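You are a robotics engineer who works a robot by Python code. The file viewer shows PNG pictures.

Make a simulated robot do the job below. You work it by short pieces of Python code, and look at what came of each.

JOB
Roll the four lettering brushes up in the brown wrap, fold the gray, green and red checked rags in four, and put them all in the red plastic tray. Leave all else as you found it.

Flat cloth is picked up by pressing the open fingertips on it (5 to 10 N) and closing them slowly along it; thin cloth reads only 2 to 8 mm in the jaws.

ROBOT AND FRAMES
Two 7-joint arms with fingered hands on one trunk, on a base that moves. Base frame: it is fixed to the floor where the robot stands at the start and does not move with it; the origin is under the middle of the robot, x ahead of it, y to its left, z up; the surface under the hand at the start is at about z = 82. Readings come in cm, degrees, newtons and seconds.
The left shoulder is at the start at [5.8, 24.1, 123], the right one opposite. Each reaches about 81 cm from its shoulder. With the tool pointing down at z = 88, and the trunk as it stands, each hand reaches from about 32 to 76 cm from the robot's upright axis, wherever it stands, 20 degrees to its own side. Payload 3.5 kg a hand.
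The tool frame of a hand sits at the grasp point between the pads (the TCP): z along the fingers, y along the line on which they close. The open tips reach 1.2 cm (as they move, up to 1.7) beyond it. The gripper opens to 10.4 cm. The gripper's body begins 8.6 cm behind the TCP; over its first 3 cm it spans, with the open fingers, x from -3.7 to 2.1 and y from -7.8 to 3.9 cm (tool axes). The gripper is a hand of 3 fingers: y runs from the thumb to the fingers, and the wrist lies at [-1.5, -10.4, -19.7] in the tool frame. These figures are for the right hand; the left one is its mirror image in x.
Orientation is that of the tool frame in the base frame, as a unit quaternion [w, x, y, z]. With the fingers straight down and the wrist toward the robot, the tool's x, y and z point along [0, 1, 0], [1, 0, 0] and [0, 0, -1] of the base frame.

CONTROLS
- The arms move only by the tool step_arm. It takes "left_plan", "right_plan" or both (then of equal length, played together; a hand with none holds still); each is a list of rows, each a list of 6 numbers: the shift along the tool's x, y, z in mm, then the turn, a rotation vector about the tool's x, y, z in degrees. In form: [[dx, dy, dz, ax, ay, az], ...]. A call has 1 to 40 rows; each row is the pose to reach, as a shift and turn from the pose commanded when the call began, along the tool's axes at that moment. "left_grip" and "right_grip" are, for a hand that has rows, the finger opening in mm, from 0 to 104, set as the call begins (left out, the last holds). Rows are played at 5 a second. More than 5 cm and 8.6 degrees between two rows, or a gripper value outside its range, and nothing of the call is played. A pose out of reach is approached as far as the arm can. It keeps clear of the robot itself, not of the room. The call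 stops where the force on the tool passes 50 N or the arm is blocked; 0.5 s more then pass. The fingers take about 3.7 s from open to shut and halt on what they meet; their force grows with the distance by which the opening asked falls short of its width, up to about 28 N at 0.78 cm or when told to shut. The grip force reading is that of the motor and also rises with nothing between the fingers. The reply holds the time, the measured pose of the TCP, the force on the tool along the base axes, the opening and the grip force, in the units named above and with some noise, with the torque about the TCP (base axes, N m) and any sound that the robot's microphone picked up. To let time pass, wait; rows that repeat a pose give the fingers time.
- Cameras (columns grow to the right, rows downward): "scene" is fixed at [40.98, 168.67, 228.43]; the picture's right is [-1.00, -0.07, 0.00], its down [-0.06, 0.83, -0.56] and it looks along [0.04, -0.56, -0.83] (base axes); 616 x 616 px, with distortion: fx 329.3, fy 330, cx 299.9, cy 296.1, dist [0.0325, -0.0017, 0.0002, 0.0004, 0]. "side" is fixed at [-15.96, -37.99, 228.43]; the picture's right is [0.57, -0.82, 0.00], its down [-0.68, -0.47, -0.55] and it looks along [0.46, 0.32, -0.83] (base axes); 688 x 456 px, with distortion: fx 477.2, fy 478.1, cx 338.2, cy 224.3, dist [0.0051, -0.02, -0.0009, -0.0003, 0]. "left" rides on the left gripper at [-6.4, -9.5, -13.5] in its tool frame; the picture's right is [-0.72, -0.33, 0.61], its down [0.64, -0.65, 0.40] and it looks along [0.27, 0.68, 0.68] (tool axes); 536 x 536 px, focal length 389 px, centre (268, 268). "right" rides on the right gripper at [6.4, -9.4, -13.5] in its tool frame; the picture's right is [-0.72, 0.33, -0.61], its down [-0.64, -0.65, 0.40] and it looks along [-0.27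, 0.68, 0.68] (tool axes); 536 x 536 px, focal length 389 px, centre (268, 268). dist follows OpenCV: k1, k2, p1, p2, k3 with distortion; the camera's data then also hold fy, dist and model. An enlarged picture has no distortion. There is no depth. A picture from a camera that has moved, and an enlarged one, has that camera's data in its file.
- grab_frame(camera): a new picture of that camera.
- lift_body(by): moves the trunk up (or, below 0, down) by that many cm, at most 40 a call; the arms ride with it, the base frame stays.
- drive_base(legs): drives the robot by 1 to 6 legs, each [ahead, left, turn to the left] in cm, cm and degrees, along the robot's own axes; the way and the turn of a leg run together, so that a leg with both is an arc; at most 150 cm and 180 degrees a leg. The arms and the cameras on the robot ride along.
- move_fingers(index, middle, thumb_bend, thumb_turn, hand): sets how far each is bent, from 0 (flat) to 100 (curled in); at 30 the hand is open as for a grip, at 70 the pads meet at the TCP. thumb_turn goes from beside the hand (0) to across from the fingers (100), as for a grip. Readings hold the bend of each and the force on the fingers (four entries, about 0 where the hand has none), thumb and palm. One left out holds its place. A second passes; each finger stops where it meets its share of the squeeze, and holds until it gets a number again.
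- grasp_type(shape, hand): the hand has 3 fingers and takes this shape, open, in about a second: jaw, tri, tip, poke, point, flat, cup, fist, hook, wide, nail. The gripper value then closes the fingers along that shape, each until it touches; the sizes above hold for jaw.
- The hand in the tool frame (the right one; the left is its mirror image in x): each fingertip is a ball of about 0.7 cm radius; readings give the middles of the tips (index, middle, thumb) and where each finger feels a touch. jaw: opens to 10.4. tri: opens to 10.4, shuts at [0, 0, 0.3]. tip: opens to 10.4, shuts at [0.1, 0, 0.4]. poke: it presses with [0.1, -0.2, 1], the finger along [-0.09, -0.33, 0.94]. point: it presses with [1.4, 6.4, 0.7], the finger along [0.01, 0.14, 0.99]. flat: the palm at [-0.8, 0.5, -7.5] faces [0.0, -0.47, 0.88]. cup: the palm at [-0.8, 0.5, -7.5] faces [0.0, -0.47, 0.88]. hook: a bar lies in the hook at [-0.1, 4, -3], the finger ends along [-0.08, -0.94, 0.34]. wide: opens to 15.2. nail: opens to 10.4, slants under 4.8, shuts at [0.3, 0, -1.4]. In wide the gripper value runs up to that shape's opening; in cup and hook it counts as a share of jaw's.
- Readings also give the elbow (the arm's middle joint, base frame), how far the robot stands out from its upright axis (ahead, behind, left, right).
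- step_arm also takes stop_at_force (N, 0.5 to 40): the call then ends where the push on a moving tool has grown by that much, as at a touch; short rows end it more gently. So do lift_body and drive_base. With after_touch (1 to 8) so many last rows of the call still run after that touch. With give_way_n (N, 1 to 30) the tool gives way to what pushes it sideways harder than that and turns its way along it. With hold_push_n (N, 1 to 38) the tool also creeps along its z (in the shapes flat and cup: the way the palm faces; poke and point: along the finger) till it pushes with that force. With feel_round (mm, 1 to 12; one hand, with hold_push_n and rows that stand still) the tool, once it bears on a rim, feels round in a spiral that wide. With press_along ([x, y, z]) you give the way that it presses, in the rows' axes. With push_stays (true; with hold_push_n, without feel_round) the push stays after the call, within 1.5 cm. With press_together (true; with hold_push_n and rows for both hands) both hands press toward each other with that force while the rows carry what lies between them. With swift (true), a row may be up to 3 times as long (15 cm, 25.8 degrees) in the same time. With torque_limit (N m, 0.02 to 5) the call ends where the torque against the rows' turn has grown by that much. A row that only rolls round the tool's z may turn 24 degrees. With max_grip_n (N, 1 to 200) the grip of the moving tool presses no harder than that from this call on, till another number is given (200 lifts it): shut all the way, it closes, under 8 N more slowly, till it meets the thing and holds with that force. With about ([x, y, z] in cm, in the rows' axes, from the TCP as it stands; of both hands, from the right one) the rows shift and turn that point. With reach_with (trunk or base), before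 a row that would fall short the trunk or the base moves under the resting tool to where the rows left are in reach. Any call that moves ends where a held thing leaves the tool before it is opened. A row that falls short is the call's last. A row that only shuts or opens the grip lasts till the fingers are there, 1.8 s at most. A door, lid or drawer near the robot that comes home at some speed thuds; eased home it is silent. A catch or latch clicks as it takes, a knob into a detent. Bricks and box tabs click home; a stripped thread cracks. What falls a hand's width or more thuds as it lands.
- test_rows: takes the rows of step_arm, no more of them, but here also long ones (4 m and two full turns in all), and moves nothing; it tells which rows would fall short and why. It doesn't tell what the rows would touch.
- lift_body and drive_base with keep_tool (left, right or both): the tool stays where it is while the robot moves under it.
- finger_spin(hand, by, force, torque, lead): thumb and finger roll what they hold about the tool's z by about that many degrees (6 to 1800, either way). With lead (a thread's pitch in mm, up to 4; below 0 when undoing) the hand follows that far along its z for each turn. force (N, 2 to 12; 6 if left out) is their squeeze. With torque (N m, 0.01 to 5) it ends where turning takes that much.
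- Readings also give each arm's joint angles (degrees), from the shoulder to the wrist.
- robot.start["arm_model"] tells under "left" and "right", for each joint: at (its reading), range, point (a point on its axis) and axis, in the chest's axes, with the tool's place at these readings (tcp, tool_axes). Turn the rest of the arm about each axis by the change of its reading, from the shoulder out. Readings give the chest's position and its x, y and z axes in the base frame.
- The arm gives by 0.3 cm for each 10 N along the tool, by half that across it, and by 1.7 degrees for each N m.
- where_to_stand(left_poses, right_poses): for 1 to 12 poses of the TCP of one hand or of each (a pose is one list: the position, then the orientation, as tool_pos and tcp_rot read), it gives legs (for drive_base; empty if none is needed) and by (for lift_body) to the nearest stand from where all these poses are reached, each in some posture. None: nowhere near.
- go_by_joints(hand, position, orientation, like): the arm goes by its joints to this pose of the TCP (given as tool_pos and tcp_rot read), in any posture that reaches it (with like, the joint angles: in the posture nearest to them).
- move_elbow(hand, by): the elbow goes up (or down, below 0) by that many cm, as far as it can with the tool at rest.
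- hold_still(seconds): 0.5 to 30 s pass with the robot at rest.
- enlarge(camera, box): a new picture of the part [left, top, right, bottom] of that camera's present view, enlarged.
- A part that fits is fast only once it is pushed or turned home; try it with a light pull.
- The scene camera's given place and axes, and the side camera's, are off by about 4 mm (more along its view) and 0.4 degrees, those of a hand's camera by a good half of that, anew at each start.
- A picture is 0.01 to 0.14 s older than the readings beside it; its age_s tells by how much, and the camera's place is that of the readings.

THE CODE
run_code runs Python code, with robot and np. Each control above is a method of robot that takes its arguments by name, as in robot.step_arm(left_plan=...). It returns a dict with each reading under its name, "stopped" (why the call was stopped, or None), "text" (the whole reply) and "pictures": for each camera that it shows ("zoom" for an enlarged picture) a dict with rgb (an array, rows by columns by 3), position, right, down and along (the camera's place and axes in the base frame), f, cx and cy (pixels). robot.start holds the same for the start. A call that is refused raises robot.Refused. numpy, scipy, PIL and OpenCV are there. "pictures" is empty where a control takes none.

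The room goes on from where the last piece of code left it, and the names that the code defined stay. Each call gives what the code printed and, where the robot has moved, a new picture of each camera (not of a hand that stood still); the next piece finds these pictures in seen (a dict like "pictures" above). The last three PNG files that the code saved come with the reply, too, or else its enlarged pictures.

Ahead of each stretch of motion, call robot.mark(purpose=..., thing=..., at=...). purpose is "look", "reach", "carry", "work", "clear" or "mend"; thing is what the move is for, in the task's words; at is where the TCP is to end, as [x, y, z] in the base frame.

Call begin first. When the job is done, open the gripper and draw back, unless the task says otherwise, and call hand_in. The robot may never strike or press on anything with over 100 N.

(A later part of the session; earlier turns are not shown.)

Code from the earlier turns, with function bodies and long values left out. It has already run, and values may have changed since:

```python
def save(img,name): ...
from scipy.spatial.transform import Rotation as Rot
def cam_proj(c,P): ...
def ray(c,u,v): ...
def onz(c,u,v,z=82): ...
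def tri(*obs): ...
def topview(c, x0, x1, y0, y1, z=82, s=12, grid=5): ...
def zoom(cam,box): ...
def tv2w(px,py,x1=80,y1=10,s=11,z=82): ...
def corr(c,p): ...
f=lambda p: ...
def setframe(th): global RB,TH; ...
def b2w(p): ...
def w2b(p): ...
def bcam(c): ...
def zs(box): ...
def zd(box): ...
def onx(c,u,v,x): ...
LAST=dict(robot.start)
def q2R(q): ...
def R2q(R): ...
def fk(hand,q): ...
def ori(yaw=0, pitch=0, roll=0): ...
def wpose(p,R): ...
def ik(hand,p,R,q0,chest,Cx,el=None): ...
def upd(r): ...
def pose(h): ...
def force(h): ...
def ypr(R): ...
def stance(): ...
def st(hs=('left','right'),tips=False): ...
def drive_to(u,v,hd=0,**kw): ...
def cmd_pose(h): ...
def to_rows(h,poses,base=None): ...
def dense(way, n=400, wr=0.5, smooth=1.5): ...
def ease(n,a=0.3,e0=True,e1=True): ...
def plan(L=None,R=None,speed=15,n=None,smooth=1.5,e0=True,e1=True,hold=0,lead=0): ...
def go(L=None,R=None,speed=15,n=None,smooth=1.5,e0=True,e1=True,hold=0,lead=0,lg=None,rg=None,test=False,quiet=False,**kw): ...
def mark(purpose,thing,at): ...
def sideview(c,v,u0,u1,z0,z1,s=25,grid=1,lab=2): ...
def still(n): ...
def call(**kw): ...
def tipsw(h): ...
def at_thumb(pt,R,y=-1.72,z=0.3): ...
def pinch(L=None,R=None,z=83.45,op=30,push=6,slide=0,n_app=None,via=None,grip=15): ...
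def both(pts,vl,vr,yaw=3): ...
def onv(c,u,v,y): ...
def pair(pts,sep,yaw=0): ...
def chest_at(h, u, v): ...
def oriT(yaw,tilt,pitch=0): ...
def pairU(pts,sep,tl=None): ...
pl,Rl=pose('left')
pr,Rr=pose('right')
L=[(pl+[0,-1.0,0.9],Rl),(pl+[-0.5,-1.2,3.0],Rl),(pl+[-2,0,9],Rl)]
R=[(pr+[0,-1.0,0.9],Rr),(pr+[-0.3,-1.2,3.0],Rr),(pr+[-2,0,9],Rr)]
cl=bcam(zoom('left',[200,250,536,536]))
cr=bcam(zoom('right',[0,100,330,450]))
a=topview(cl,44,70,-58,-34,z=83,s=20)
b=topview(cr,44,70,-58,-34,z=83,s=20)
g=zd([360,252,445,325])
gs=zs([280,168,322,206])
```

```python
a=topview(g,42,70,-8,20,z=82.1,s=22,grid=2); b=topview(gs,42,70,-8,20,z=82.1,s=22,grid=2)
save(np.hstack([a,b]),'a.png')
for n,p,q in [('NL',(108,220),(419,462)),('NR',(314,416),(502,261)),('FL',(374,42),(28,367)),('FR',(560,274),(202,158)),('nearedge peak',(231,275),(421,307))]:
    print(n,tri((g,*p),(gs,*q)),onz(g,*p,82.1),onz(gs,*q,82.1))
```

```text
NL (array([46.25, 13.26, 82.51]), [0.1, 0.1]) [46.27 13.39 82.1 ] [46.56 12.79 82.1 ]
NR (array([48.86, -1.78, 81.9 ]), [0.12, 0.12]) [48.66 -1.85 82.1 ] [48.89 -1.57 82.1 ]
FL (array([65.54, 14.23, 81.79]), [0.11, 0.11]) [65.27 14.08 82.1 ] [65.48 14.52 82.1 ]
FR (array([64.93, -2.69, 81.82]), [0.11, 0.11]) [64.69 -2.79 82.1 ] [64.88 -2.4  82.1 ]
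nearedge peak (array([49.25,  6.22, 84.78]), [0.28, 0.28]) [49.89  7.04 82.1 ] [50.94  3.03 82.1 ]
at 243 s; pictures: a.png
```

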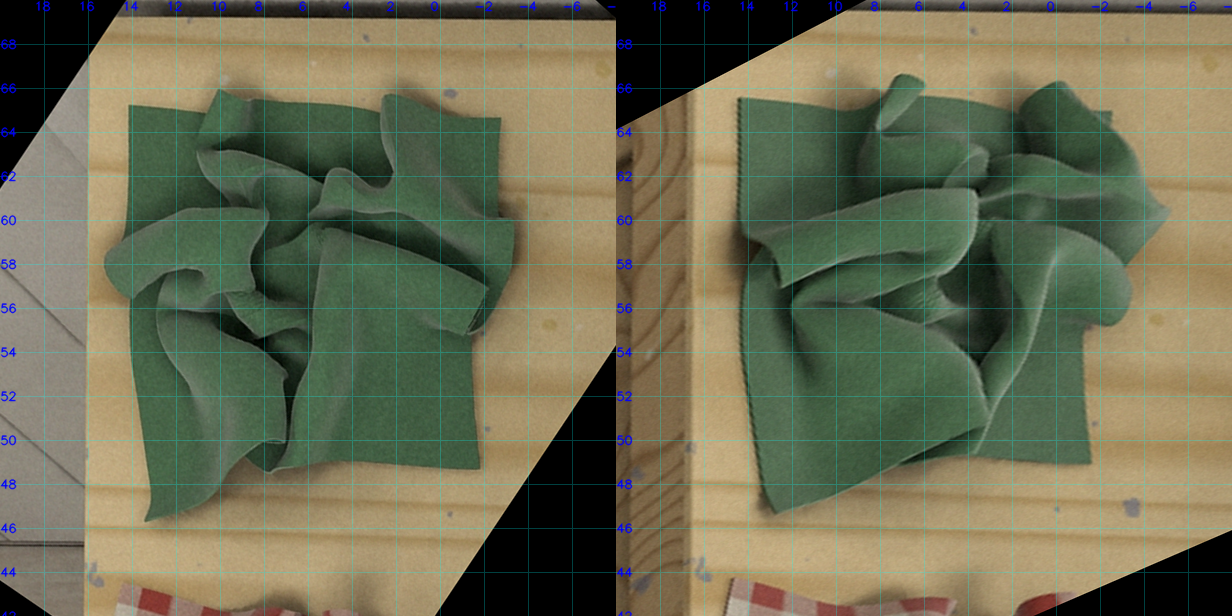

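```python
qL=np.array(LAST['left_joint angles']);qR=np.array(LAST['right_joint angles'])
keys={'pinch':(([49.8,11.8,83.4],ori(-10)),([51.8,0.3,83.4],ori(25))),
 'lift':(([47,12,116],ori(-10,15)),([47,-14,116],ori(25,15))),
 'hang':(([37,-6.5,114],ori(-10,15)),([37,-32.5,114],ori(25,15))),
 'out':(([56,-6.5,94],ori(-10)),([56,-32.5,94],ori(25))),
 'back':(([40,-6.5,83.5],ori(-10)),([40,-32.5,83.5],ori(25))),
 'p2':(([39,-19.5,83.5],ori(-88)),([49,-19.5,83.5],ori(92))),
 'tray':(([39,-49.3,84.3],oriT(-90,0)),([49,-49.3,84.3],oriT(90,0)))}
for sv in(-12,-18,-24):
  for ch in(112,120):
    c,Cx=chest_at(ch,-7.9,sv); print('stance',sv,'chest',ch)
    for k,(l,r) in keys.items():
        a=ik('left',*l,qL,c,Cx);b=ik('right',*r,qR,c,Cx)
        print('   %-6s'%k,'%.1f'%a[1],a[0].round(0),'%.1f'%b[1],b[0].round(0))
```

```text
stance -12 chest 112
   pinch  0.0 [ 84.  55. -82. 107.  50. -60.  50.] 0.0 [ 87.  -5. -84.  64.  46. -64.  50.]
   lift   0.0 [124.  58. -75. 112.  77. -80.  45.] 0.0 [121.  26. -72. 102.  71. -80.  53.]
   hang   0.0 [130.  30. -75. 126.  74. -96.  85.] 0.0 [123.  68. -68. 131.  89. -76.  43.]
   out    0.0 [104.  21. -88.  84.  61. -71.  57.] 0.0 [102.  45. -85.  88.  77. -60.  21.]
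   back   0.0 [ 74.  29. -77. 122.  32. -92.  73.] 0.0 [ 68.  62. -69. 127.  48. -63.  42.]
   p2     0.0 [ 95.  15. -96.  91.  92. -46. -16.] 0.0 [ 94.  27. -92.  71. 115. -59. -58.]
   tray   9.1 [ 89. -23. -90.  53.  85. -42. -16.] 0.0 [ 91.  50. -85.  50. 124. -84. -94.]
stance -12 chest 120
   pinch  0.0 [ 69.  48. -80.  92.  44. -51.  47.] 0.0 [ 79. -13. -94.  42.  51. -47.  45.]
   lift   0.0 [109.  60. -78. 115.  67. -71.  48.] 0.0 [100.  26. -68. 105.  56. -80.  52.]
   hang   0.0 [ 104.   29.  -72.  131.   55. -101.   83.] 0.0 [103.  71. -70. 135.  74. -67.  45.]
   out    0.0 [ 91.  17. -90.  73.  54. -62.  55.] 0.0 [ 89.  40. -87.  78.  74. -50.  17.]
   back   0.0 [ 60.  27. -79. 109.  22. -79.  69.] 0.0 [ 49.  54. -62. 114.  40. -56.  35.]
   p2     0.0 [ 81.  11. -98.  76.  94. -42. -29.] 0.0 [ 80.  18. -90.  50. 117. -59. -73.]
   tray   10.9 [ 74. -23. -90.  47.  81. -38. -25.] 0.6 [  80.   29.  -81.   12.  121.  -88. -114.]
stance -18 chest 112
   pinch  0.0 [ 87.  62. -86. 104.  57. -52.  42.] 0.0 [ 94. -20. -97.  44.  60. -55.  50.]
   lift   0.0 [124.  66. -75. 109.  81. -77.  35.] 0.0 [122.  16. -74.  95.  68. -81.  57.]
   hang   0.0 [129.  43. -74. 131.  77. -93.  78.] 0.0 [123.  56. -68. 131.  83. -80.  55.]
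   out    0.0 [103.  31. -87.  89.  62. -69.  53.] 0.0 [100.  37. -83.  88.  71. -63.  29.]
   back   0.0 [ 73.  41. -76. 127.  34. -86.  70.] 0.0 [ 64.  49. -63. 127.  42. -74.  46.]
   p2     0.0 [ 95.  26. -96.  98.  94. -46. -20.] 0.0 [ 94.  18. -92.  67. 114. -57. -53.]
   tray   4.4 [ 90. -23. -90.  50.  91. -47. -21.] 0.0 [ 92.  49. -86.  62. 123. -77. -84.]
stance -18 chest 120
   pinch  0.0 [ 72.  54. -84.  90.  51. -43.  39.] 1.9 [ 77. -23. -90.  30.  48. -45.  42.]
   lift   0.0 [111.  69. -80. 112.  72. -65.  38.] 0.0 [101.  15. -69.  98.  53. -81.  55.]
   hang   0.0 [105.  43. -71. 136.  59. -94.  78.] 0.0 [ 98.  57. -64. 136.  67. -77.  55.]
   out    0.0 [ 90.  27. -89.  79.  56. -60.  51.] 0.0 [ 87.  32. -84.  77.  67. -54.  25.]
   back   0.0 [ 59.  38. -76. 114.  24. -74.  66.] 0.0 [ 47.  43. -60. 114.  33. -65.  38.]
   p2     0.0 [ 82.  21. -98.  84.  96. -42. -33.] 0.0 [ 80.   8. -90.  44. 116. -58. -70.]
   tray   6.3 [ 76. -23. -90.  42.  87. -42. -31.] 0.0 [ 79.  36. -84.  37. 123. -77. -99.]
stance -24 chest 112
   pinch  0.0 [ 91.  68. -91.  99.  66. -45.  31.] 3.6 [ 90. -23. -90.  43.  50. -55.  52.]
   lift   0.0 [124.  72. -75. 103.  85. -75.  24.] 0.0 [124.   5. -76.  85.  67. -79.  59.]
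   hang   0.0 [128.  56. -72. 134.  80. -89.  69.] 0.0 [122.  43. -67. 129.  77. -85.  64.]
   out    0.0 [103.  39. -88.  91.  65. -66.  47.] 0.0 [100.  28. -82.  85.  67. -65.  35.]
   back   0.0 [ 75.  54. -78. 130.  38. -76.  67.] 0.0 [ 63.  36. -63. 124.  36. -83.  48.]
   p2     0.0 [ 94.  36. -95. 103.  97. -48. -27.] 0.0 [ 94.   8. -93.  59. 113. -56. -51.]
   tray   0.0 [ 92. -22. -90.  46.  96. -52. -27.] 0.0 [ 92.  47. -88.  70. 121. -70. -75.]
stance -24 chest 120
   pinch  0.0 [ 76.  59. -90.  85.  62. -36.  29.] 6.0 [ 76. -23. -90.  36.  42. -45.  50.]
   lift   0.0 [112.  75. -82. 107.  79. -62.  26.] 0.0 [103.   5. -72.  88.  51. -80.  57.]
   hang   0.0 [107.  58. -73. 139.  63. -85.  70.] 0.0 [ 95.  42. -61. 133.  60. -87.  61.]
   out    0.0 [ 90.  35. -89.  82.  59. -57.  45.] 0.0 [ 87.  24. -83.  74.  62. -56.  30.]
   back   0.0 [ 59.  49. -76. 117.  28. -67.  63.] 0.0 [ 48.  33. -62. 111.  27. -71.  41.]
   p2     0.0 [ 81.  31. -97.  89.  99. -43. -40.] 0.0 [ 80.  -4. -89.  29. 115. -59. -71.]
   tray   2.0 [ 77. -23. -90.  37.  94. -46. -39.] 0.0 [ 80.  35. -86.  48. 122. -70. -89.]
at 243 s; pictures: none, as the robot has not moved
```

```python
def hand_sph(h,p,R,op=3.0):
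    S=[(-0.25,op/2+0.7,0.3,1.6),(-0.25,op/2*0.7+2,-2.5,1.8),(-0.25,3.6+op*0.15,-5.5,2.0),(-0.5,2.2,-9,2.8),(0,-op/2-0.7,0.2,0.9),(0,-op/2*0.6-2.5,-3,1.3),(0,-4.5,-7,2.0),(-0.8,-2,-11,3.6),(-1.2,-6,-15,3.8),(-1.5,-10.4,-19.7,4.8),(6.4,-9.4,-13.5,2.2),(3.5,-10,-17,2.0)]
    S=np.array(S,float)
    if h=='left': S[:,0]*=-1
    return S[:,:3]@R.T+p,S[:,3]
def clear2(l,r,op=3.0):
    a,ra=hand_sph('left',np.array(l[0],float),l[1],op);b,rb=hand_sph('right',np.array(r[0],float),r[1],op)
    return (np.linalg.norm(a[:,None]-b[None],axis=2)-ra[:,None]-rb[None]).min()
def rows2poses(h,rows):
    p0,R0_=cmd_pose(h); return [(p0+R0_@np.array(r[:3])/10,R0_@Rot.from_rotvec(np.radians(r[3:])).as_matrix()) for r in rows]
def plan_clear(op=3.0,**kw):
    pl=plan(**kw); A=rows2poses('left',pl['left_plan']);B=rows2poses('right',pl['right_plan'])
    return np.round([clear2(a,b,op) for a,b in zip(A,B)],1)
print('pinch clearance',clear2(([49.8,11.8,83.4],ori(-10)),([51.8,0.3,83.4],ori(25))), 'now',clear2(pose('left'),pose('right'),1.6))
mark('reach','green rag',[50.8,6,83.5])
drive_to(-7.9,-14,0)
L=[([47,-14,94],oriT(-72,12)),([47.5,5,93],ori(-28)),([49.6,11.8,91],ori(-10)),([49.8,11.8,87.5],ori(-10))]
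R=[([59,-27,94],oriT(72,12)),([54,-11,93],ori(42)),([51.6,-0.5,91],ori(25)),([51.8,0.3,87.5],ori(25))]
print(plan_clear(L=L,R=R,speed=18))
go(L=L,R=R,speed=18,test=True)
```

```text
pinch clearance 0.731034382170713 now 2.422496129914193
leg [ 0.  18.  -0.1] stance [ -8.26 -13.56  -0.3 ] None
[2.8 3.1 3.4 4.  5.  6.1 6.6 6.4 5.8 5.2 4.9 4.9 5.  5.2 4.5 2.6 1.6 1.1 0.9 0.7]
20 rows: every row is in reach
left fingertips at the last pose, as now bent (base frame): [[51.6, -8.6, 87.1], [52.5, -7.1, 87.1], [49.3, -6.5, 87.2]]
right fingertips at the last pose, as now bent (base frame): [[49.8, -18.0, 87.1], [49.9, -19.7, 87.1], [46.7, -18.8, 87.2]]
at 245 s; pictures: scene, right, left, side
```

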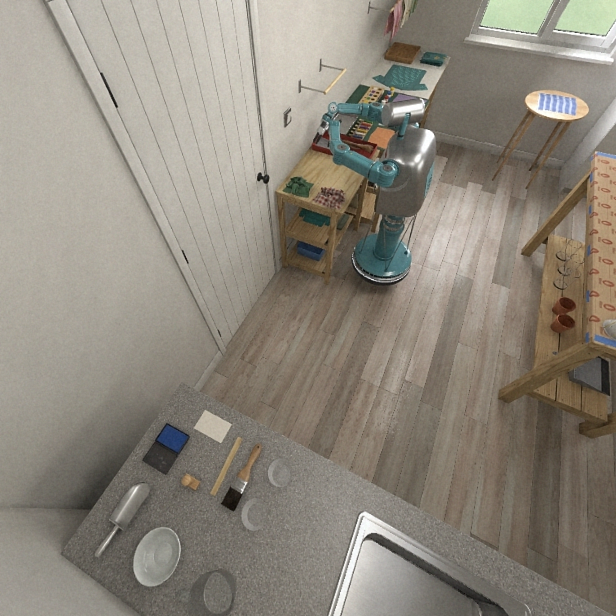

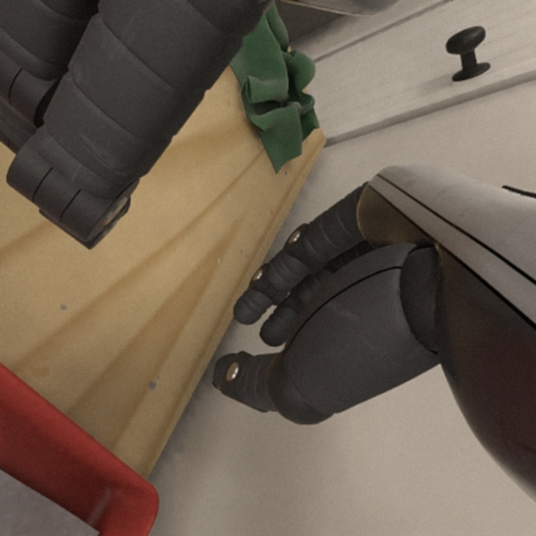

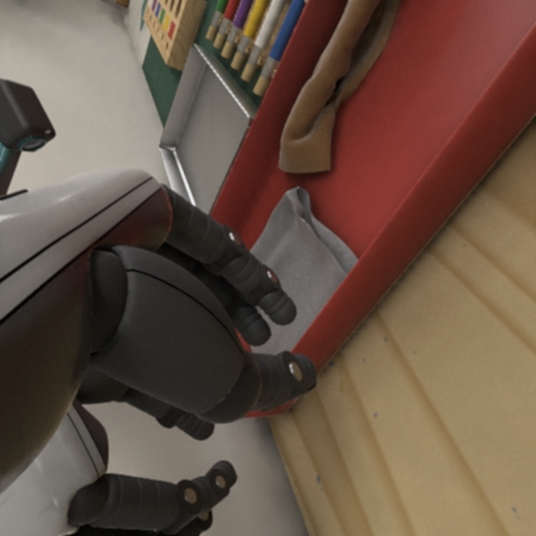

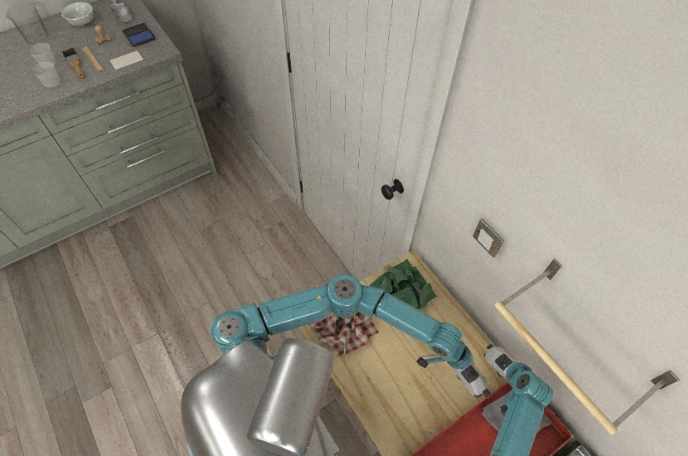

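```python
YL,YR=-12,28
L=[([47,-14,94],oriT(-72,12)),([47.5,5,93],ori(-28)),([49.6,11.8,91],ori(YL)),([49.8,11.8,87.0],ori(YL))]
R=[([59,-27,94],oriT(72,12)),([54,-11,93],ori(44)),([51.6,-0.5,91],ori(YR)),([51.8,0.3,87.0],ori(YR))]
print(plan_clear(L=L,R=R,speed=18))
go(L=L,R=R,speed=18,lg=30,rg=30)
cl=bcam(zoom('left',[130,200,466,536])); cr=bcam(zoom('right',[70,200,406,536]))
save(np.hstack([cl['rgb'],cr['rgb']]),'a.png')
a=topview(cl,42,62,-6,18,z=82.15,s=24,grid=2); b=topview(cr,42,62,-6,18,z=82.15,s=24,grid=2)
save(np.hstack([a,b]),'b.png'); print(tipsw('left'),tipsw('right'))
```

```text
[2.8 3.1 3.4 4.  4.9 6.1 6.5 6.3 5.6 5.  4.6 4.4 4.4 4.5 4.7 3.  2.3 2.  1.8 1.7]
t 249.7 stopped None
  left [49.74 11.83 87.03] ypr [-12.2  -0.1   0.1] F [ 0.17 -0.15  0.3 ] w 2.91 g 0.0 ff [0.0, 0.0, 0.0, 0.0, 0.0, 0.0] q [101.5, 58.7, -98.3, 107.8, 60.4, -54.1, 47.8] el [ 20.  35. 111.]
  right [51.82  0.32 87.  ] ypr [28.1  0.   0.2] F [ 0.58 -0.1   0.4 ] w 2.94 g 0.0 ff [0.0, 0.1, 0.0, 0.0, 0.0, 0.0] q [100.1, -7.9, -97.4, 61.8, 63.4, -56.6, 51.7] el [ 31. -31. 110.]
[[51.83 10.82 86.6 ]
 [52.17 12.36 86.62]
 [47.5  12.29 86.71]] [[53.49  1.92 86.62]
 [54.31  0.38 86.54]
 [49.77 -0.73 86.71]]
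at 250 s; pictures: scene, right, left, side, a.png, b.png
```

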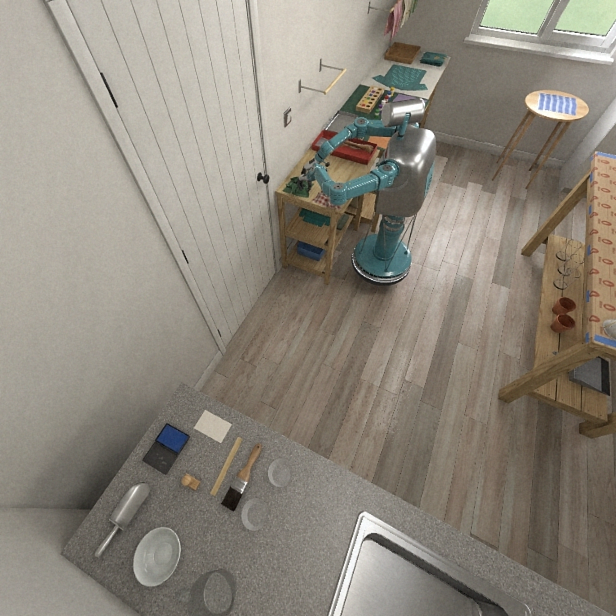

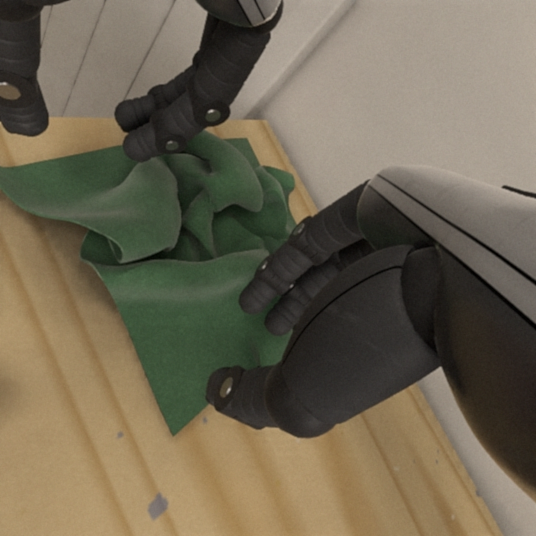

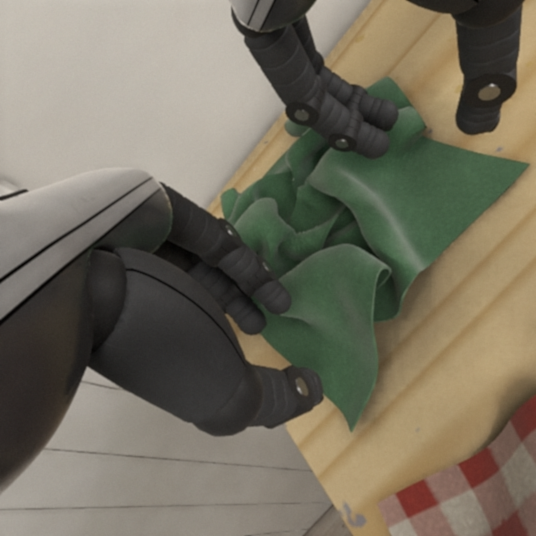

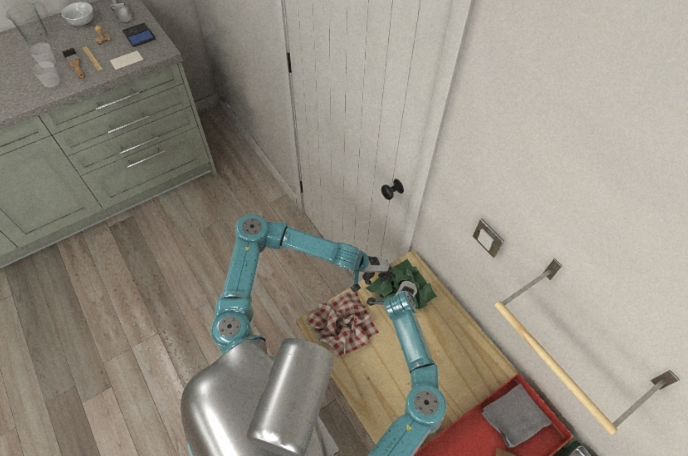

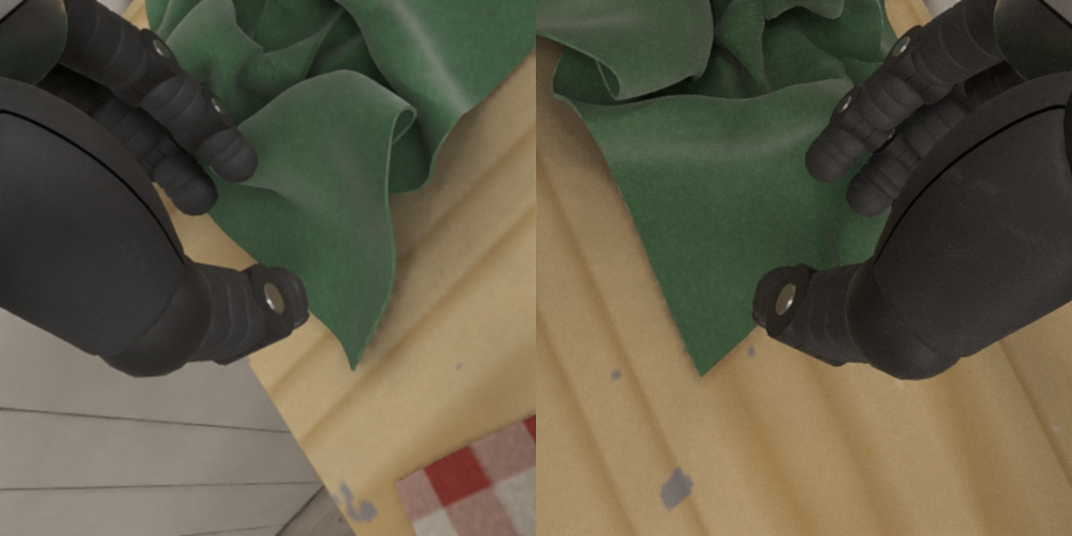

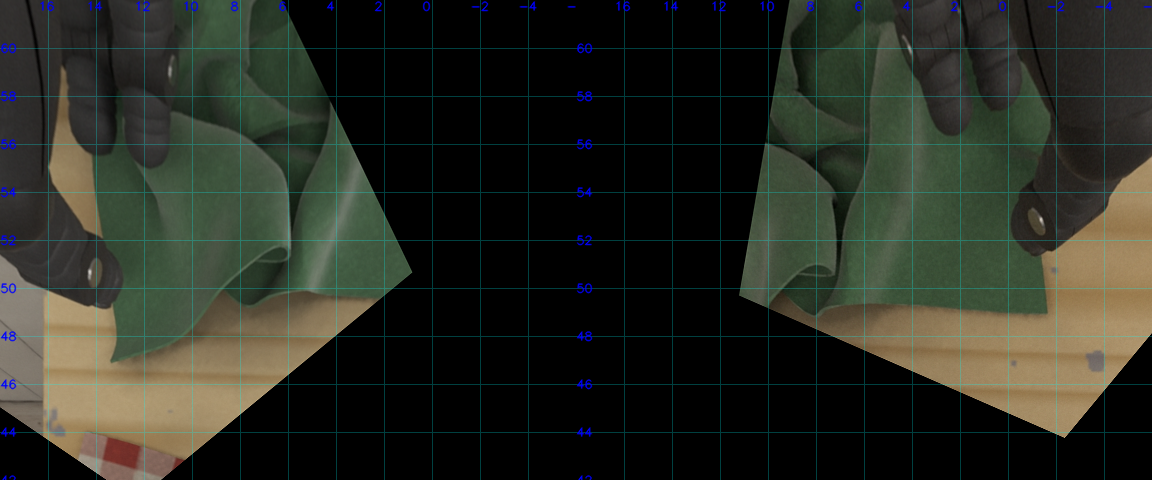

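```python
go(L=[([50.25,11.8,83.5],ori(YL))],R=[([52.0,0.5,83.5],ori(YR))],speed=8)
pinch(L=1,R=1,push=6)
cl=bcam(zoom('left',[130,200,466,536])); cr=bcam(zoom('right',[70,200,406,536]))
save(np.hstack([cl['rgb'],cr['rgb']]),'a.png')
```

```text
t 250.6 stopped None
  left [50.32 11.77 83.54] ypr [-11.7  -0.1   0.1] F [-0.21 -0.3   0.3 ] w 2.91 g 0.0 ff [0.1, 0.0, 0.1, 0.1, 0.0, 0.1] q [97.6, 56.9, -99.5, 105.1, 55.9, -50.7, 50.2] el [ 21.  34. 109.]
  right [51.98  0.45 83.51] ypr [27.7 -0.1 -0.2] F [ 0.07 -0.72  0.  ] w 2.94 g 0.1 ff [0.1, 0.0, 0.0, 0.0, 0.0, 0.0] q [92.7, -9.0, -92.8, 58.8, 55.1, -57.8, 49.9] el [ 30. -30. 106.]
pressed [('left', array([50.32, 11.75, 83.26]), array([0.13, 0.48, 6.2 ])), ('right', array([52.02,  0.47, 83.23]), array([-0.36, -1.  ,  5.7 ]))]
t 255.4 stopped None
  left [50.28 11.7  83.3 ] ypr [-11.8  -0.    0. ] F [ 0.3  -0.21  5.1 ] w 0.0 g 14.8 ff [0.0, 0.0, 0.0, 0.1, 0.0, 0.0] q [97.1, 56.9, -99.4, 105.0, 55.4, -50.4, 50.4] el [ 21.  34. 109.]
    tips [[-0.42, -0.08, 0.37], [1.11, 0.28, 0.37], [0.17, -0.74, 0.43]] bend [71.0, 71.0, 70.0, 100.0]
  right [51.97  0.53 83.34] ypr [27.7  0.1 -0.3] F [ 0.07 -1.26  7.4 ] w 0.0 g 14.9 ff [0.1, 0.1, 0.0, 0.1, 0.0, 0.0] q [92.4, -9.2, -92.8, 58.4, 54.6, -57.5, 49.9] el [ 30. -30. 106.]
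    tips [[0.4, 0.14, 0.42], [-1.09, 0.09, 0.4], [-0.15, -1.12, 0.38]] bend [70.0, 71.0, 70.0, 100.0]
at 255 s; pictures: scene, right, left, side, a.png
```

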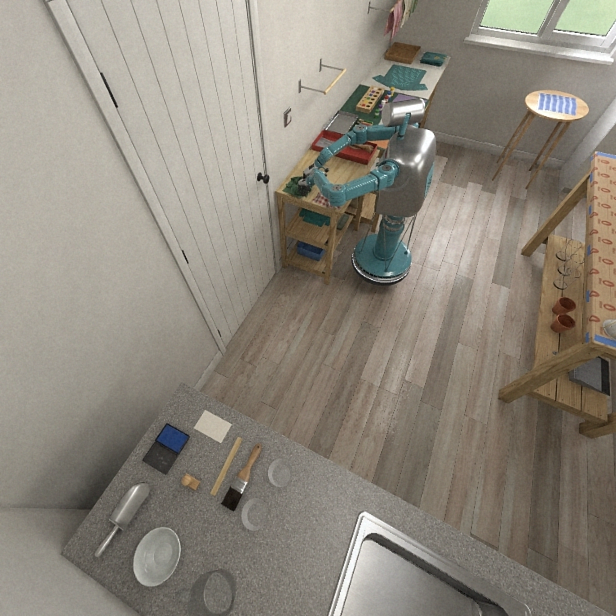

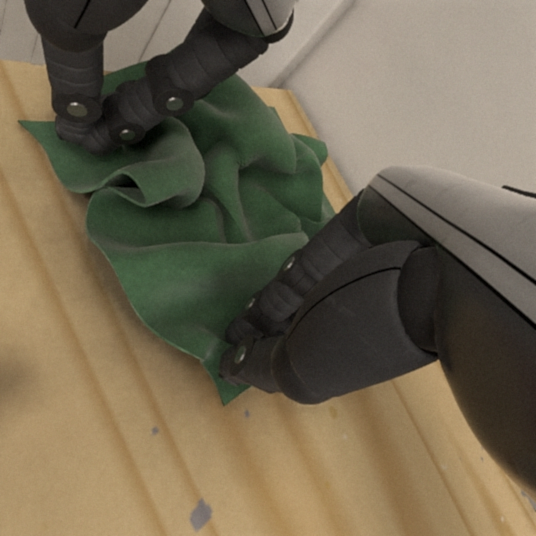

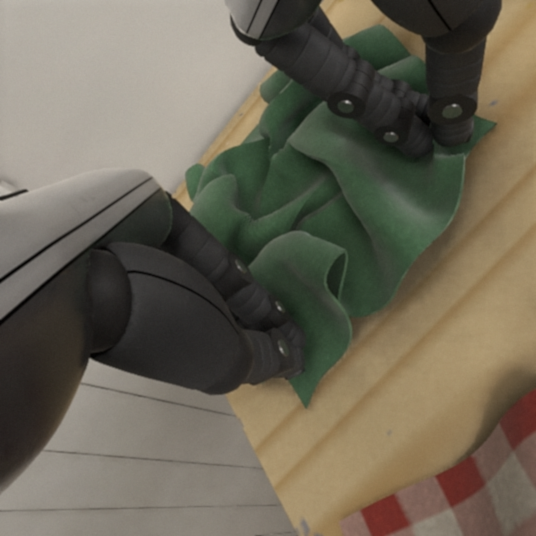

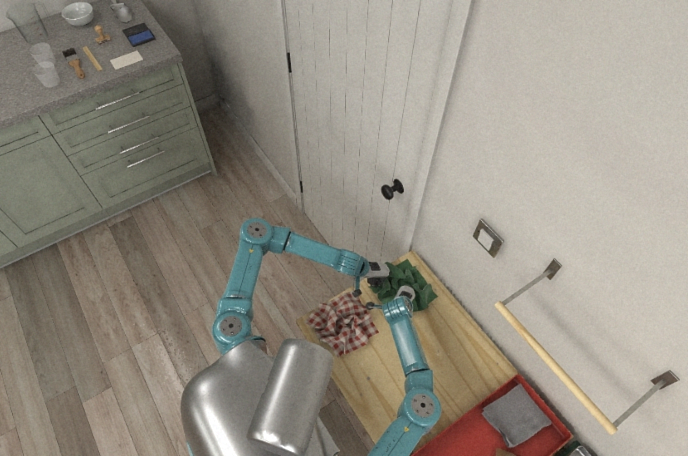

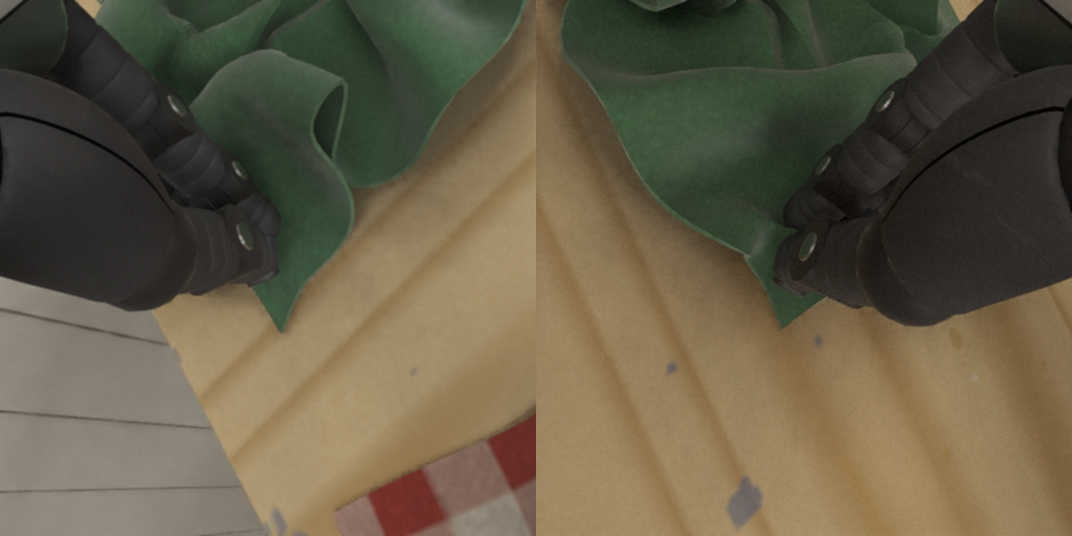

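```python
mark('work','green rag',[48,-3,116])
YL,YR=-18,26
L=[([50.5,11.7,88],ori(-13)),([51,10,102],ori(YL)),([48,6,116],ori(YL))]
R=[([51.8,-0.3,88],ori(28)),([51,-7,102],ori(YR)),([48,-13,116],ori(YR))]
print(plan_clear(op=0,L=L,R=R,speed=13))
go(L=L,R=R,speed=13,test=True)
go(L=L,R=R,speed=13)
s=zs([272,105,372,205]); save(s['rgb'],'a.png')
d=zd([340,230,490,380]); save(d['rgb'],'b.png')
```

```text
[1.3 1.5 1.8 2.3 2.9 3.8 4.7 5.6 6.5 7.3 7.9 8.2 8.6 8.9 9.2 9.4 9.6 9.7 9.8]
19 rows: every row is in reach
left fingertips at the last pose, as now bent (base frame): [[46.5, -12.2, 115.4], [47.8, -11.3, 115.3], [46.5, -11.4, 115.3]]
right fingertips at the last pose, as now bent (base frame): [[40.2, -29.5, 115.2], [40.2, -31.0, 115.2], [38.9, -30.1, 115.2]]
t 259.7 stopped None
  left [ 47.99   6.14 115.67] ypr [-17.9   0.3   0. ] F [ 0.13 -0.06  0.1 ] w 0.0 g 15.0 ff [0.1, 0.0, 0.1, 0.0, 0.1, 0.0] q [129.7, 45.2, -82.4, 93.7, 91.6, -84.2, 33.5] el [ 22.  30. 123.]
  right [ 48.21 -13.09 115.6 ] ypr [26.1 -0.2  0.3] F [-0.43 -0.28 -0.4 ] w 0.0 g 15.4 ff [0.1, 0.1, 0.1, 0.0, 0.0, 0.0] q [122.0, 12.8, -71.3, 78.2, 80.8, -88.2, 40.6] el [ 29. -42. 123.]
at 260 s; pictures: scene, right, left, side, a.png, b.png
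```

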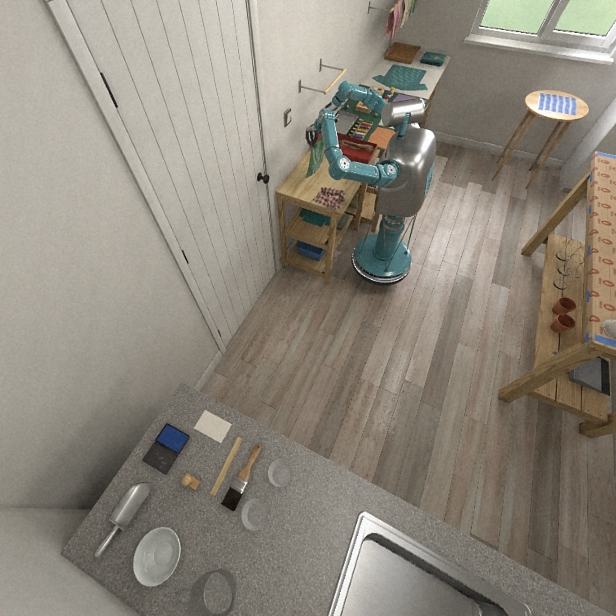

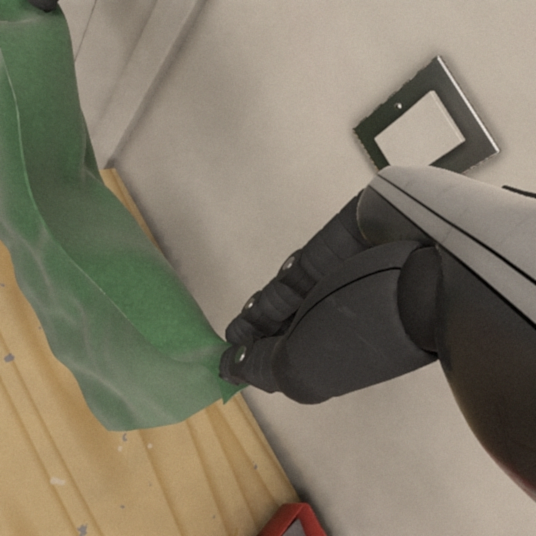

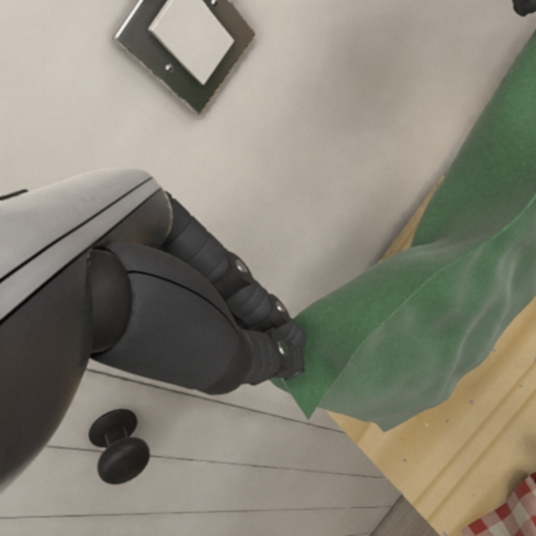

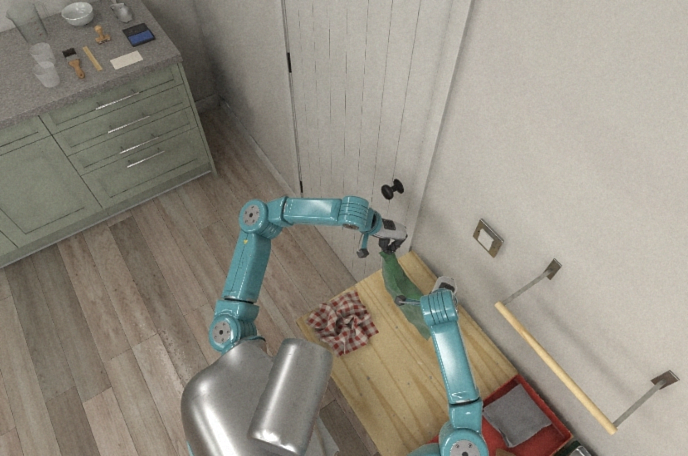

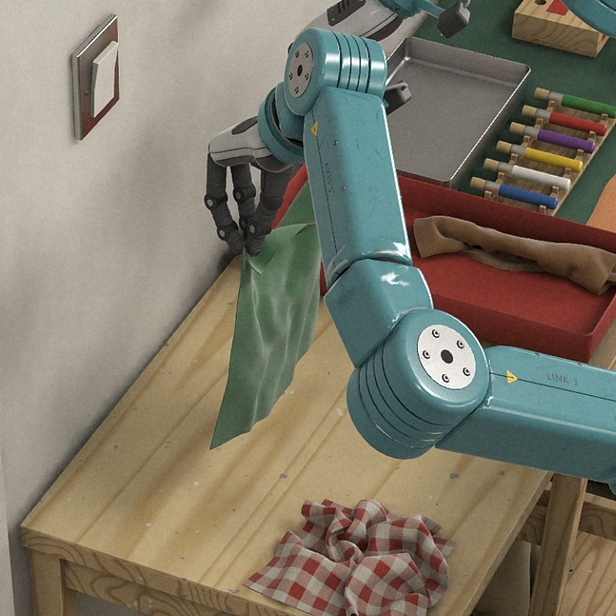

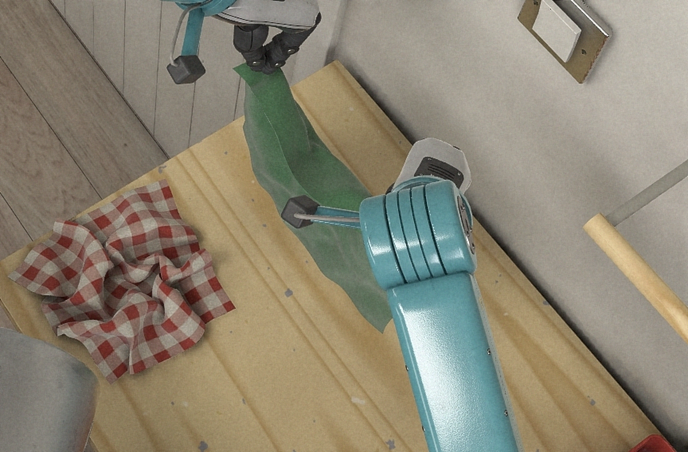

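```python
cl=bcam(seen['left']);cr=bcam(seen['right'])
print('BL',tri((s,212,449),(cl,385,431)), tri((s,212,449),(d,244,123)))
print('BR',tri((d,383,333),(cr,108,430)))
print('TL',tri((cl,308,418),(d,233,67)), tri((cl,308,418),(s,262,272)))
a=sideview(cl,48.5,-22,14,80,120) if False else None
s2=zs([295,135,335,185]); save(s2['rgb'],'a.png')
```

```text
BL (array([50.06,  9.99, 94.08]), [0.47, 0.47]) (array([49.84, 10.36, 94.38]), [0.43, 0.43])
BR (array([ 49.09, -14.61,  90.96]), [0.06, 0.06])
TL (array([ 44.79,   7.45, 115.67]), [0.06, 0.06]) (array([ 45.67,   8.06, 113.89]), [0.16, 0.16])
at 261 s; pictures: a.png
```

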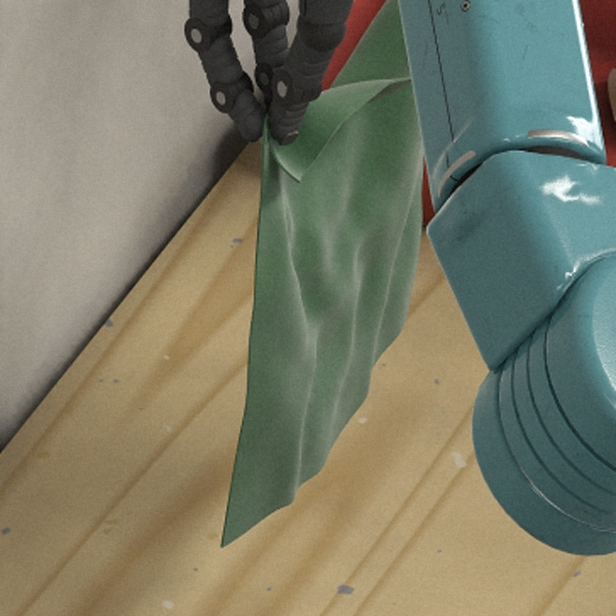

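```python
mark('work','green rag',[38,-6,112])
go(L=[([39,4.2,112.5],ori(YL))],R=[([39,-16.2,112.5],ori(YR))],speed=10,quiet=True)
st()
pl,Rl=pose('left');pr,Rr=pose('right')
go(L=[(pl+[0,2.2,0],Rl)],R=[(pr+[0,-2.2,0],Rr)],n=11,e0=False,e1=False,stop_at_force=3)
print('sep',pose('left')[0][1]-pose('right')[0][1])
s=zs([290,120,365,195]); save(s['rgb'],'a.png')
d=zd([320,240,470,390]); save(d['rgb'],'b.png')
```

```text
t 263.3 stopped None
  left [ 39.     4.18 112.5 ] ypr [-17.9  -0.3   0.1] F [ 0.5  -0.45  0.4 ] w 0.0 g 14.5 ff [0.0, 0.1, 0.1, 0.0, 0.0, 0.1] q [132.8, 53.0, -82.5, 117.8, 93.7, -85.1, 50.1] el [ 19.  33. 122.]
  right [ 38.95 -16.21 112.5 ] ypr [26.1  0.1 -0.2] F [ 0.2  -0.24  0.3 ] w 0.0 g 15.1 ff [0.1, 0.0, 0.0, 0.0, 0.1, 0.0] q [120.9, 24.6, -69.7, 108.2, 83.3, -92.0, 58.5] el [ 28. -48. 121.]
t 265.1 stopped stopped in row 7 (left hand): the force on the tool changed by as much as was asked; the commanded pose now lies on the row's line, as far along as the tool got
  left [ 38.93   5.08 112.52] ypr [-18.1  -0.3  -0. ] F [ 0.1  -2.97  0.4 ] w 0.0 g 15.2 ff [0.1, 0.1, 0.0, 0.1, 0.1, 0.0] q [132.5, 54.6, -82.1, 118.0, 94.0, -85.3, 48.7] el [ 19.  33. 122.]
  right [ 38.93 -17.06 112.52] ypr [26.3  0.1 -0.2] F [ 0.08  1.97 -0.5 ] w 0.0 g 15.4 ff [0.0, 0.0, 0.0, 0.0, 0.0, 0.0] q [120.6, 26.1, -69.2, 109.1, 83.7, -92.2, 57.9] el [ 28. -49. 121.]
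sep 22.138926849163756
at 265 s; pictures: scene, right, left, side, a.png, b.png
```

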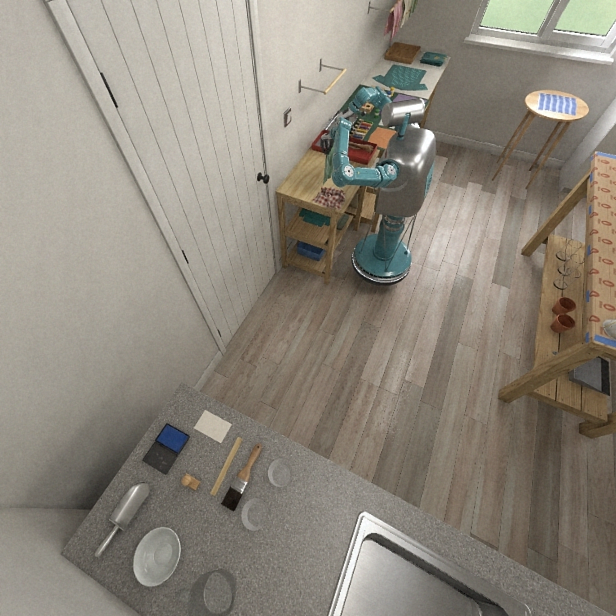

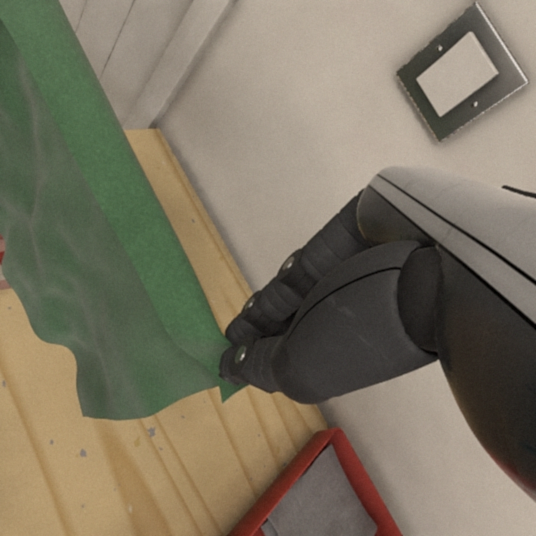

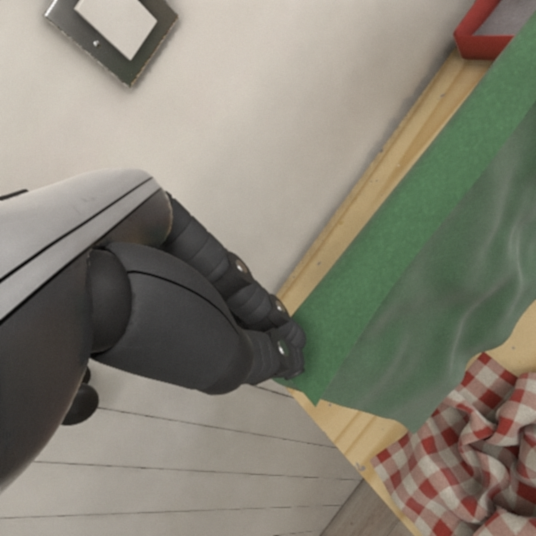

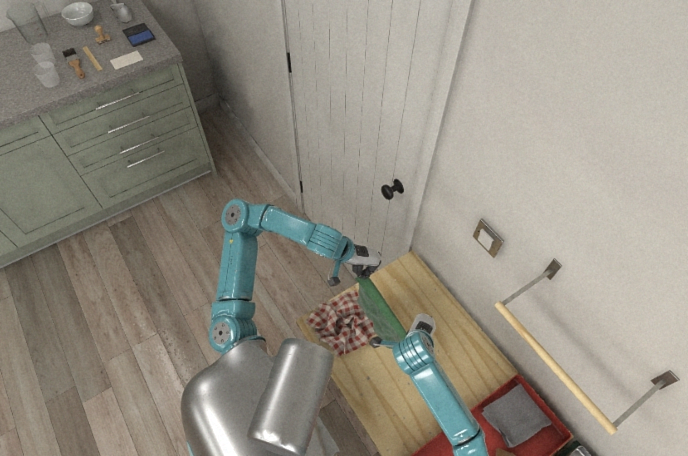

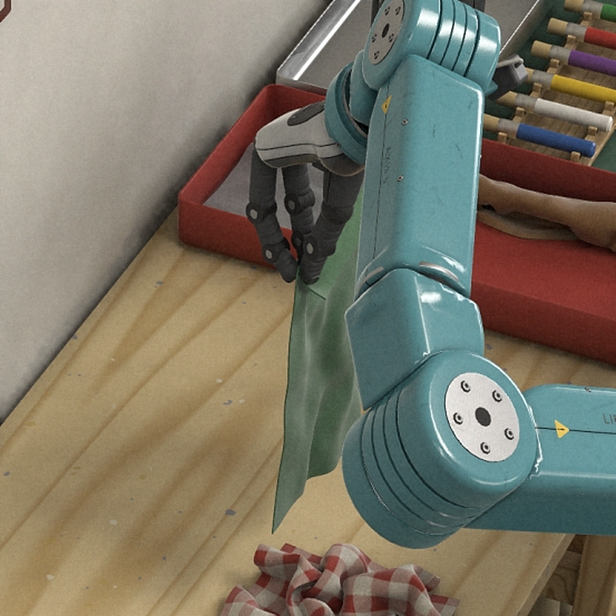

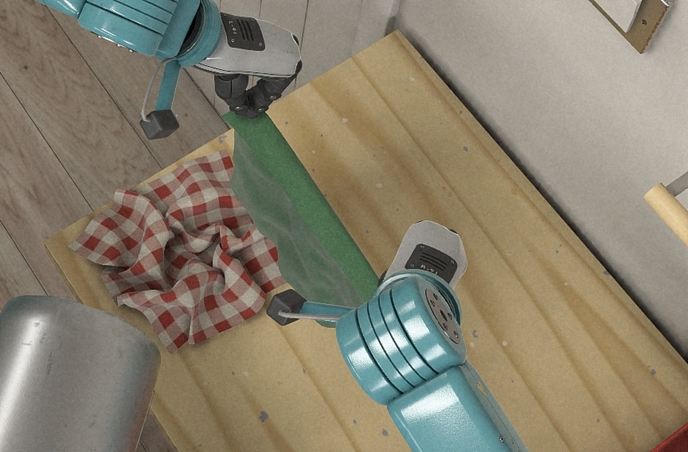

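```python
cl=bcam(zoom('left',[260,300,460,500]));cr=bcam(zoom('right',[60,290,260,490]))
save(np.hstack([cl['rgb'],cr['rgb']]),'a.png')
CL=bcam(seen['left']);CR=bcam(seen['right'])
print('BL',tri((s,273,533),(CL,412,433)), tri((s,273,533),(d,230,190)))
print('BR',tri((d,322,326),(CR,83,416)), onx(CR,83,416,39.5))
print('TL',tri((CL,315,405),(d,221,116)), tri((CL,315,405),(s,327,299)))
d2=zd([370,310,420,360]); save(d2['rgb'],'b.png')
```

```text
BL (array([39.17,  7.61, 90.7 ]), [0.37, 0.37]) (array([38.79,  7.25, 90.28]), [0.15, 0.15])
BR (array([ 30.39, -15.72, 116.86]), [0.0, 0.0]) [ 39.5  -16.58  85.67]
TL (array([ 35.71,   5.77, 112.74]), [0.08, 0.08]) (array([ 36.54,   6.35, 110.9 ]), [0.24, 0.24])
at 266 s; pictures: a.png, b.png
```

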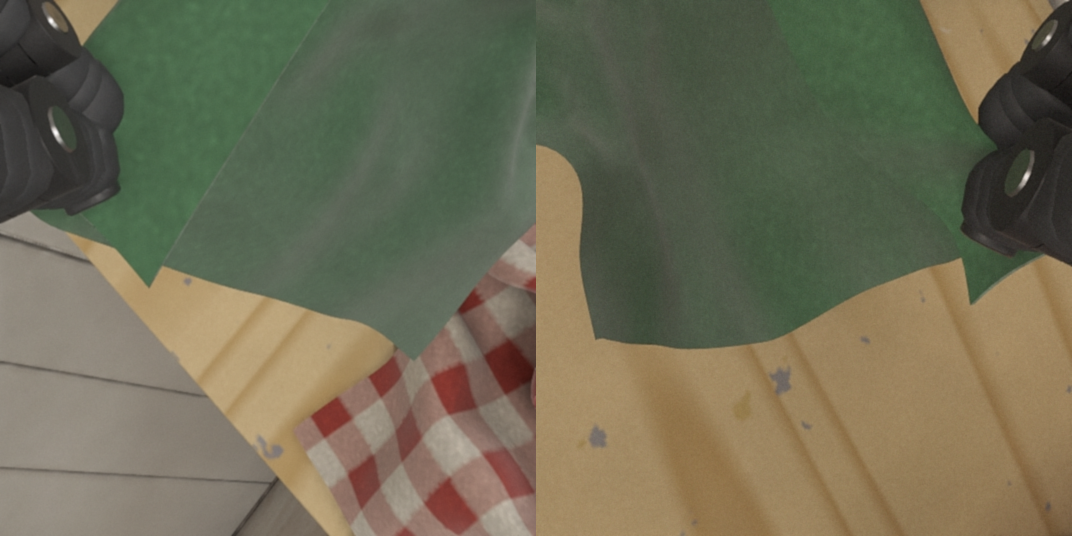

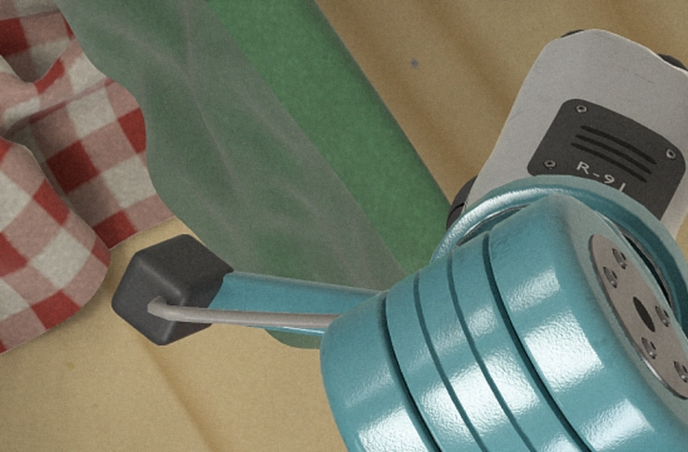

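```python
mark('carry','green rag',[39,-18.5,112])
drive_to(-8.0,-26.2,0)
st()
s=zs([295,120,365,190]); save(s['rgb'],'a.png')
d=zd([350,290,490,430]); save(d['rgb'],'b.png')
```

```text
leg [ -0.1 -12.8   0.3] stance [ -8.02 -26.54   0.  ] None
t 267.6 stopped None
  left [ 38.84  -7.3  112.53] ypr [-17.7  -0.3  -0. ] F [ 0.03 -2.25  0.2 ] w 0.0 g 15.4 ff [0.0, 0.0, 0.0, 0.0, 0.0, 0.0] q [132.5, 54.5, -82.1, 117.9, 94.0, -85.3, 48.7] el [ 18.  21. 122.]
  right [ 38.95 -29.43 112.52] ypr [26.4  0.1 -0.2] F [-0.12  1.67  0.7 ] w 0.0 g 15.3 ff [0.1, 0.0, 0.0, 0.1, 0.0, 0.0] q [120.6, 26.1, -69.2, 109.1, 83.7, -92.2, 57.9] el [ 28. -61. 121.]
at 268 s; pictures: scene, right, left, side, a.png, b.png
```

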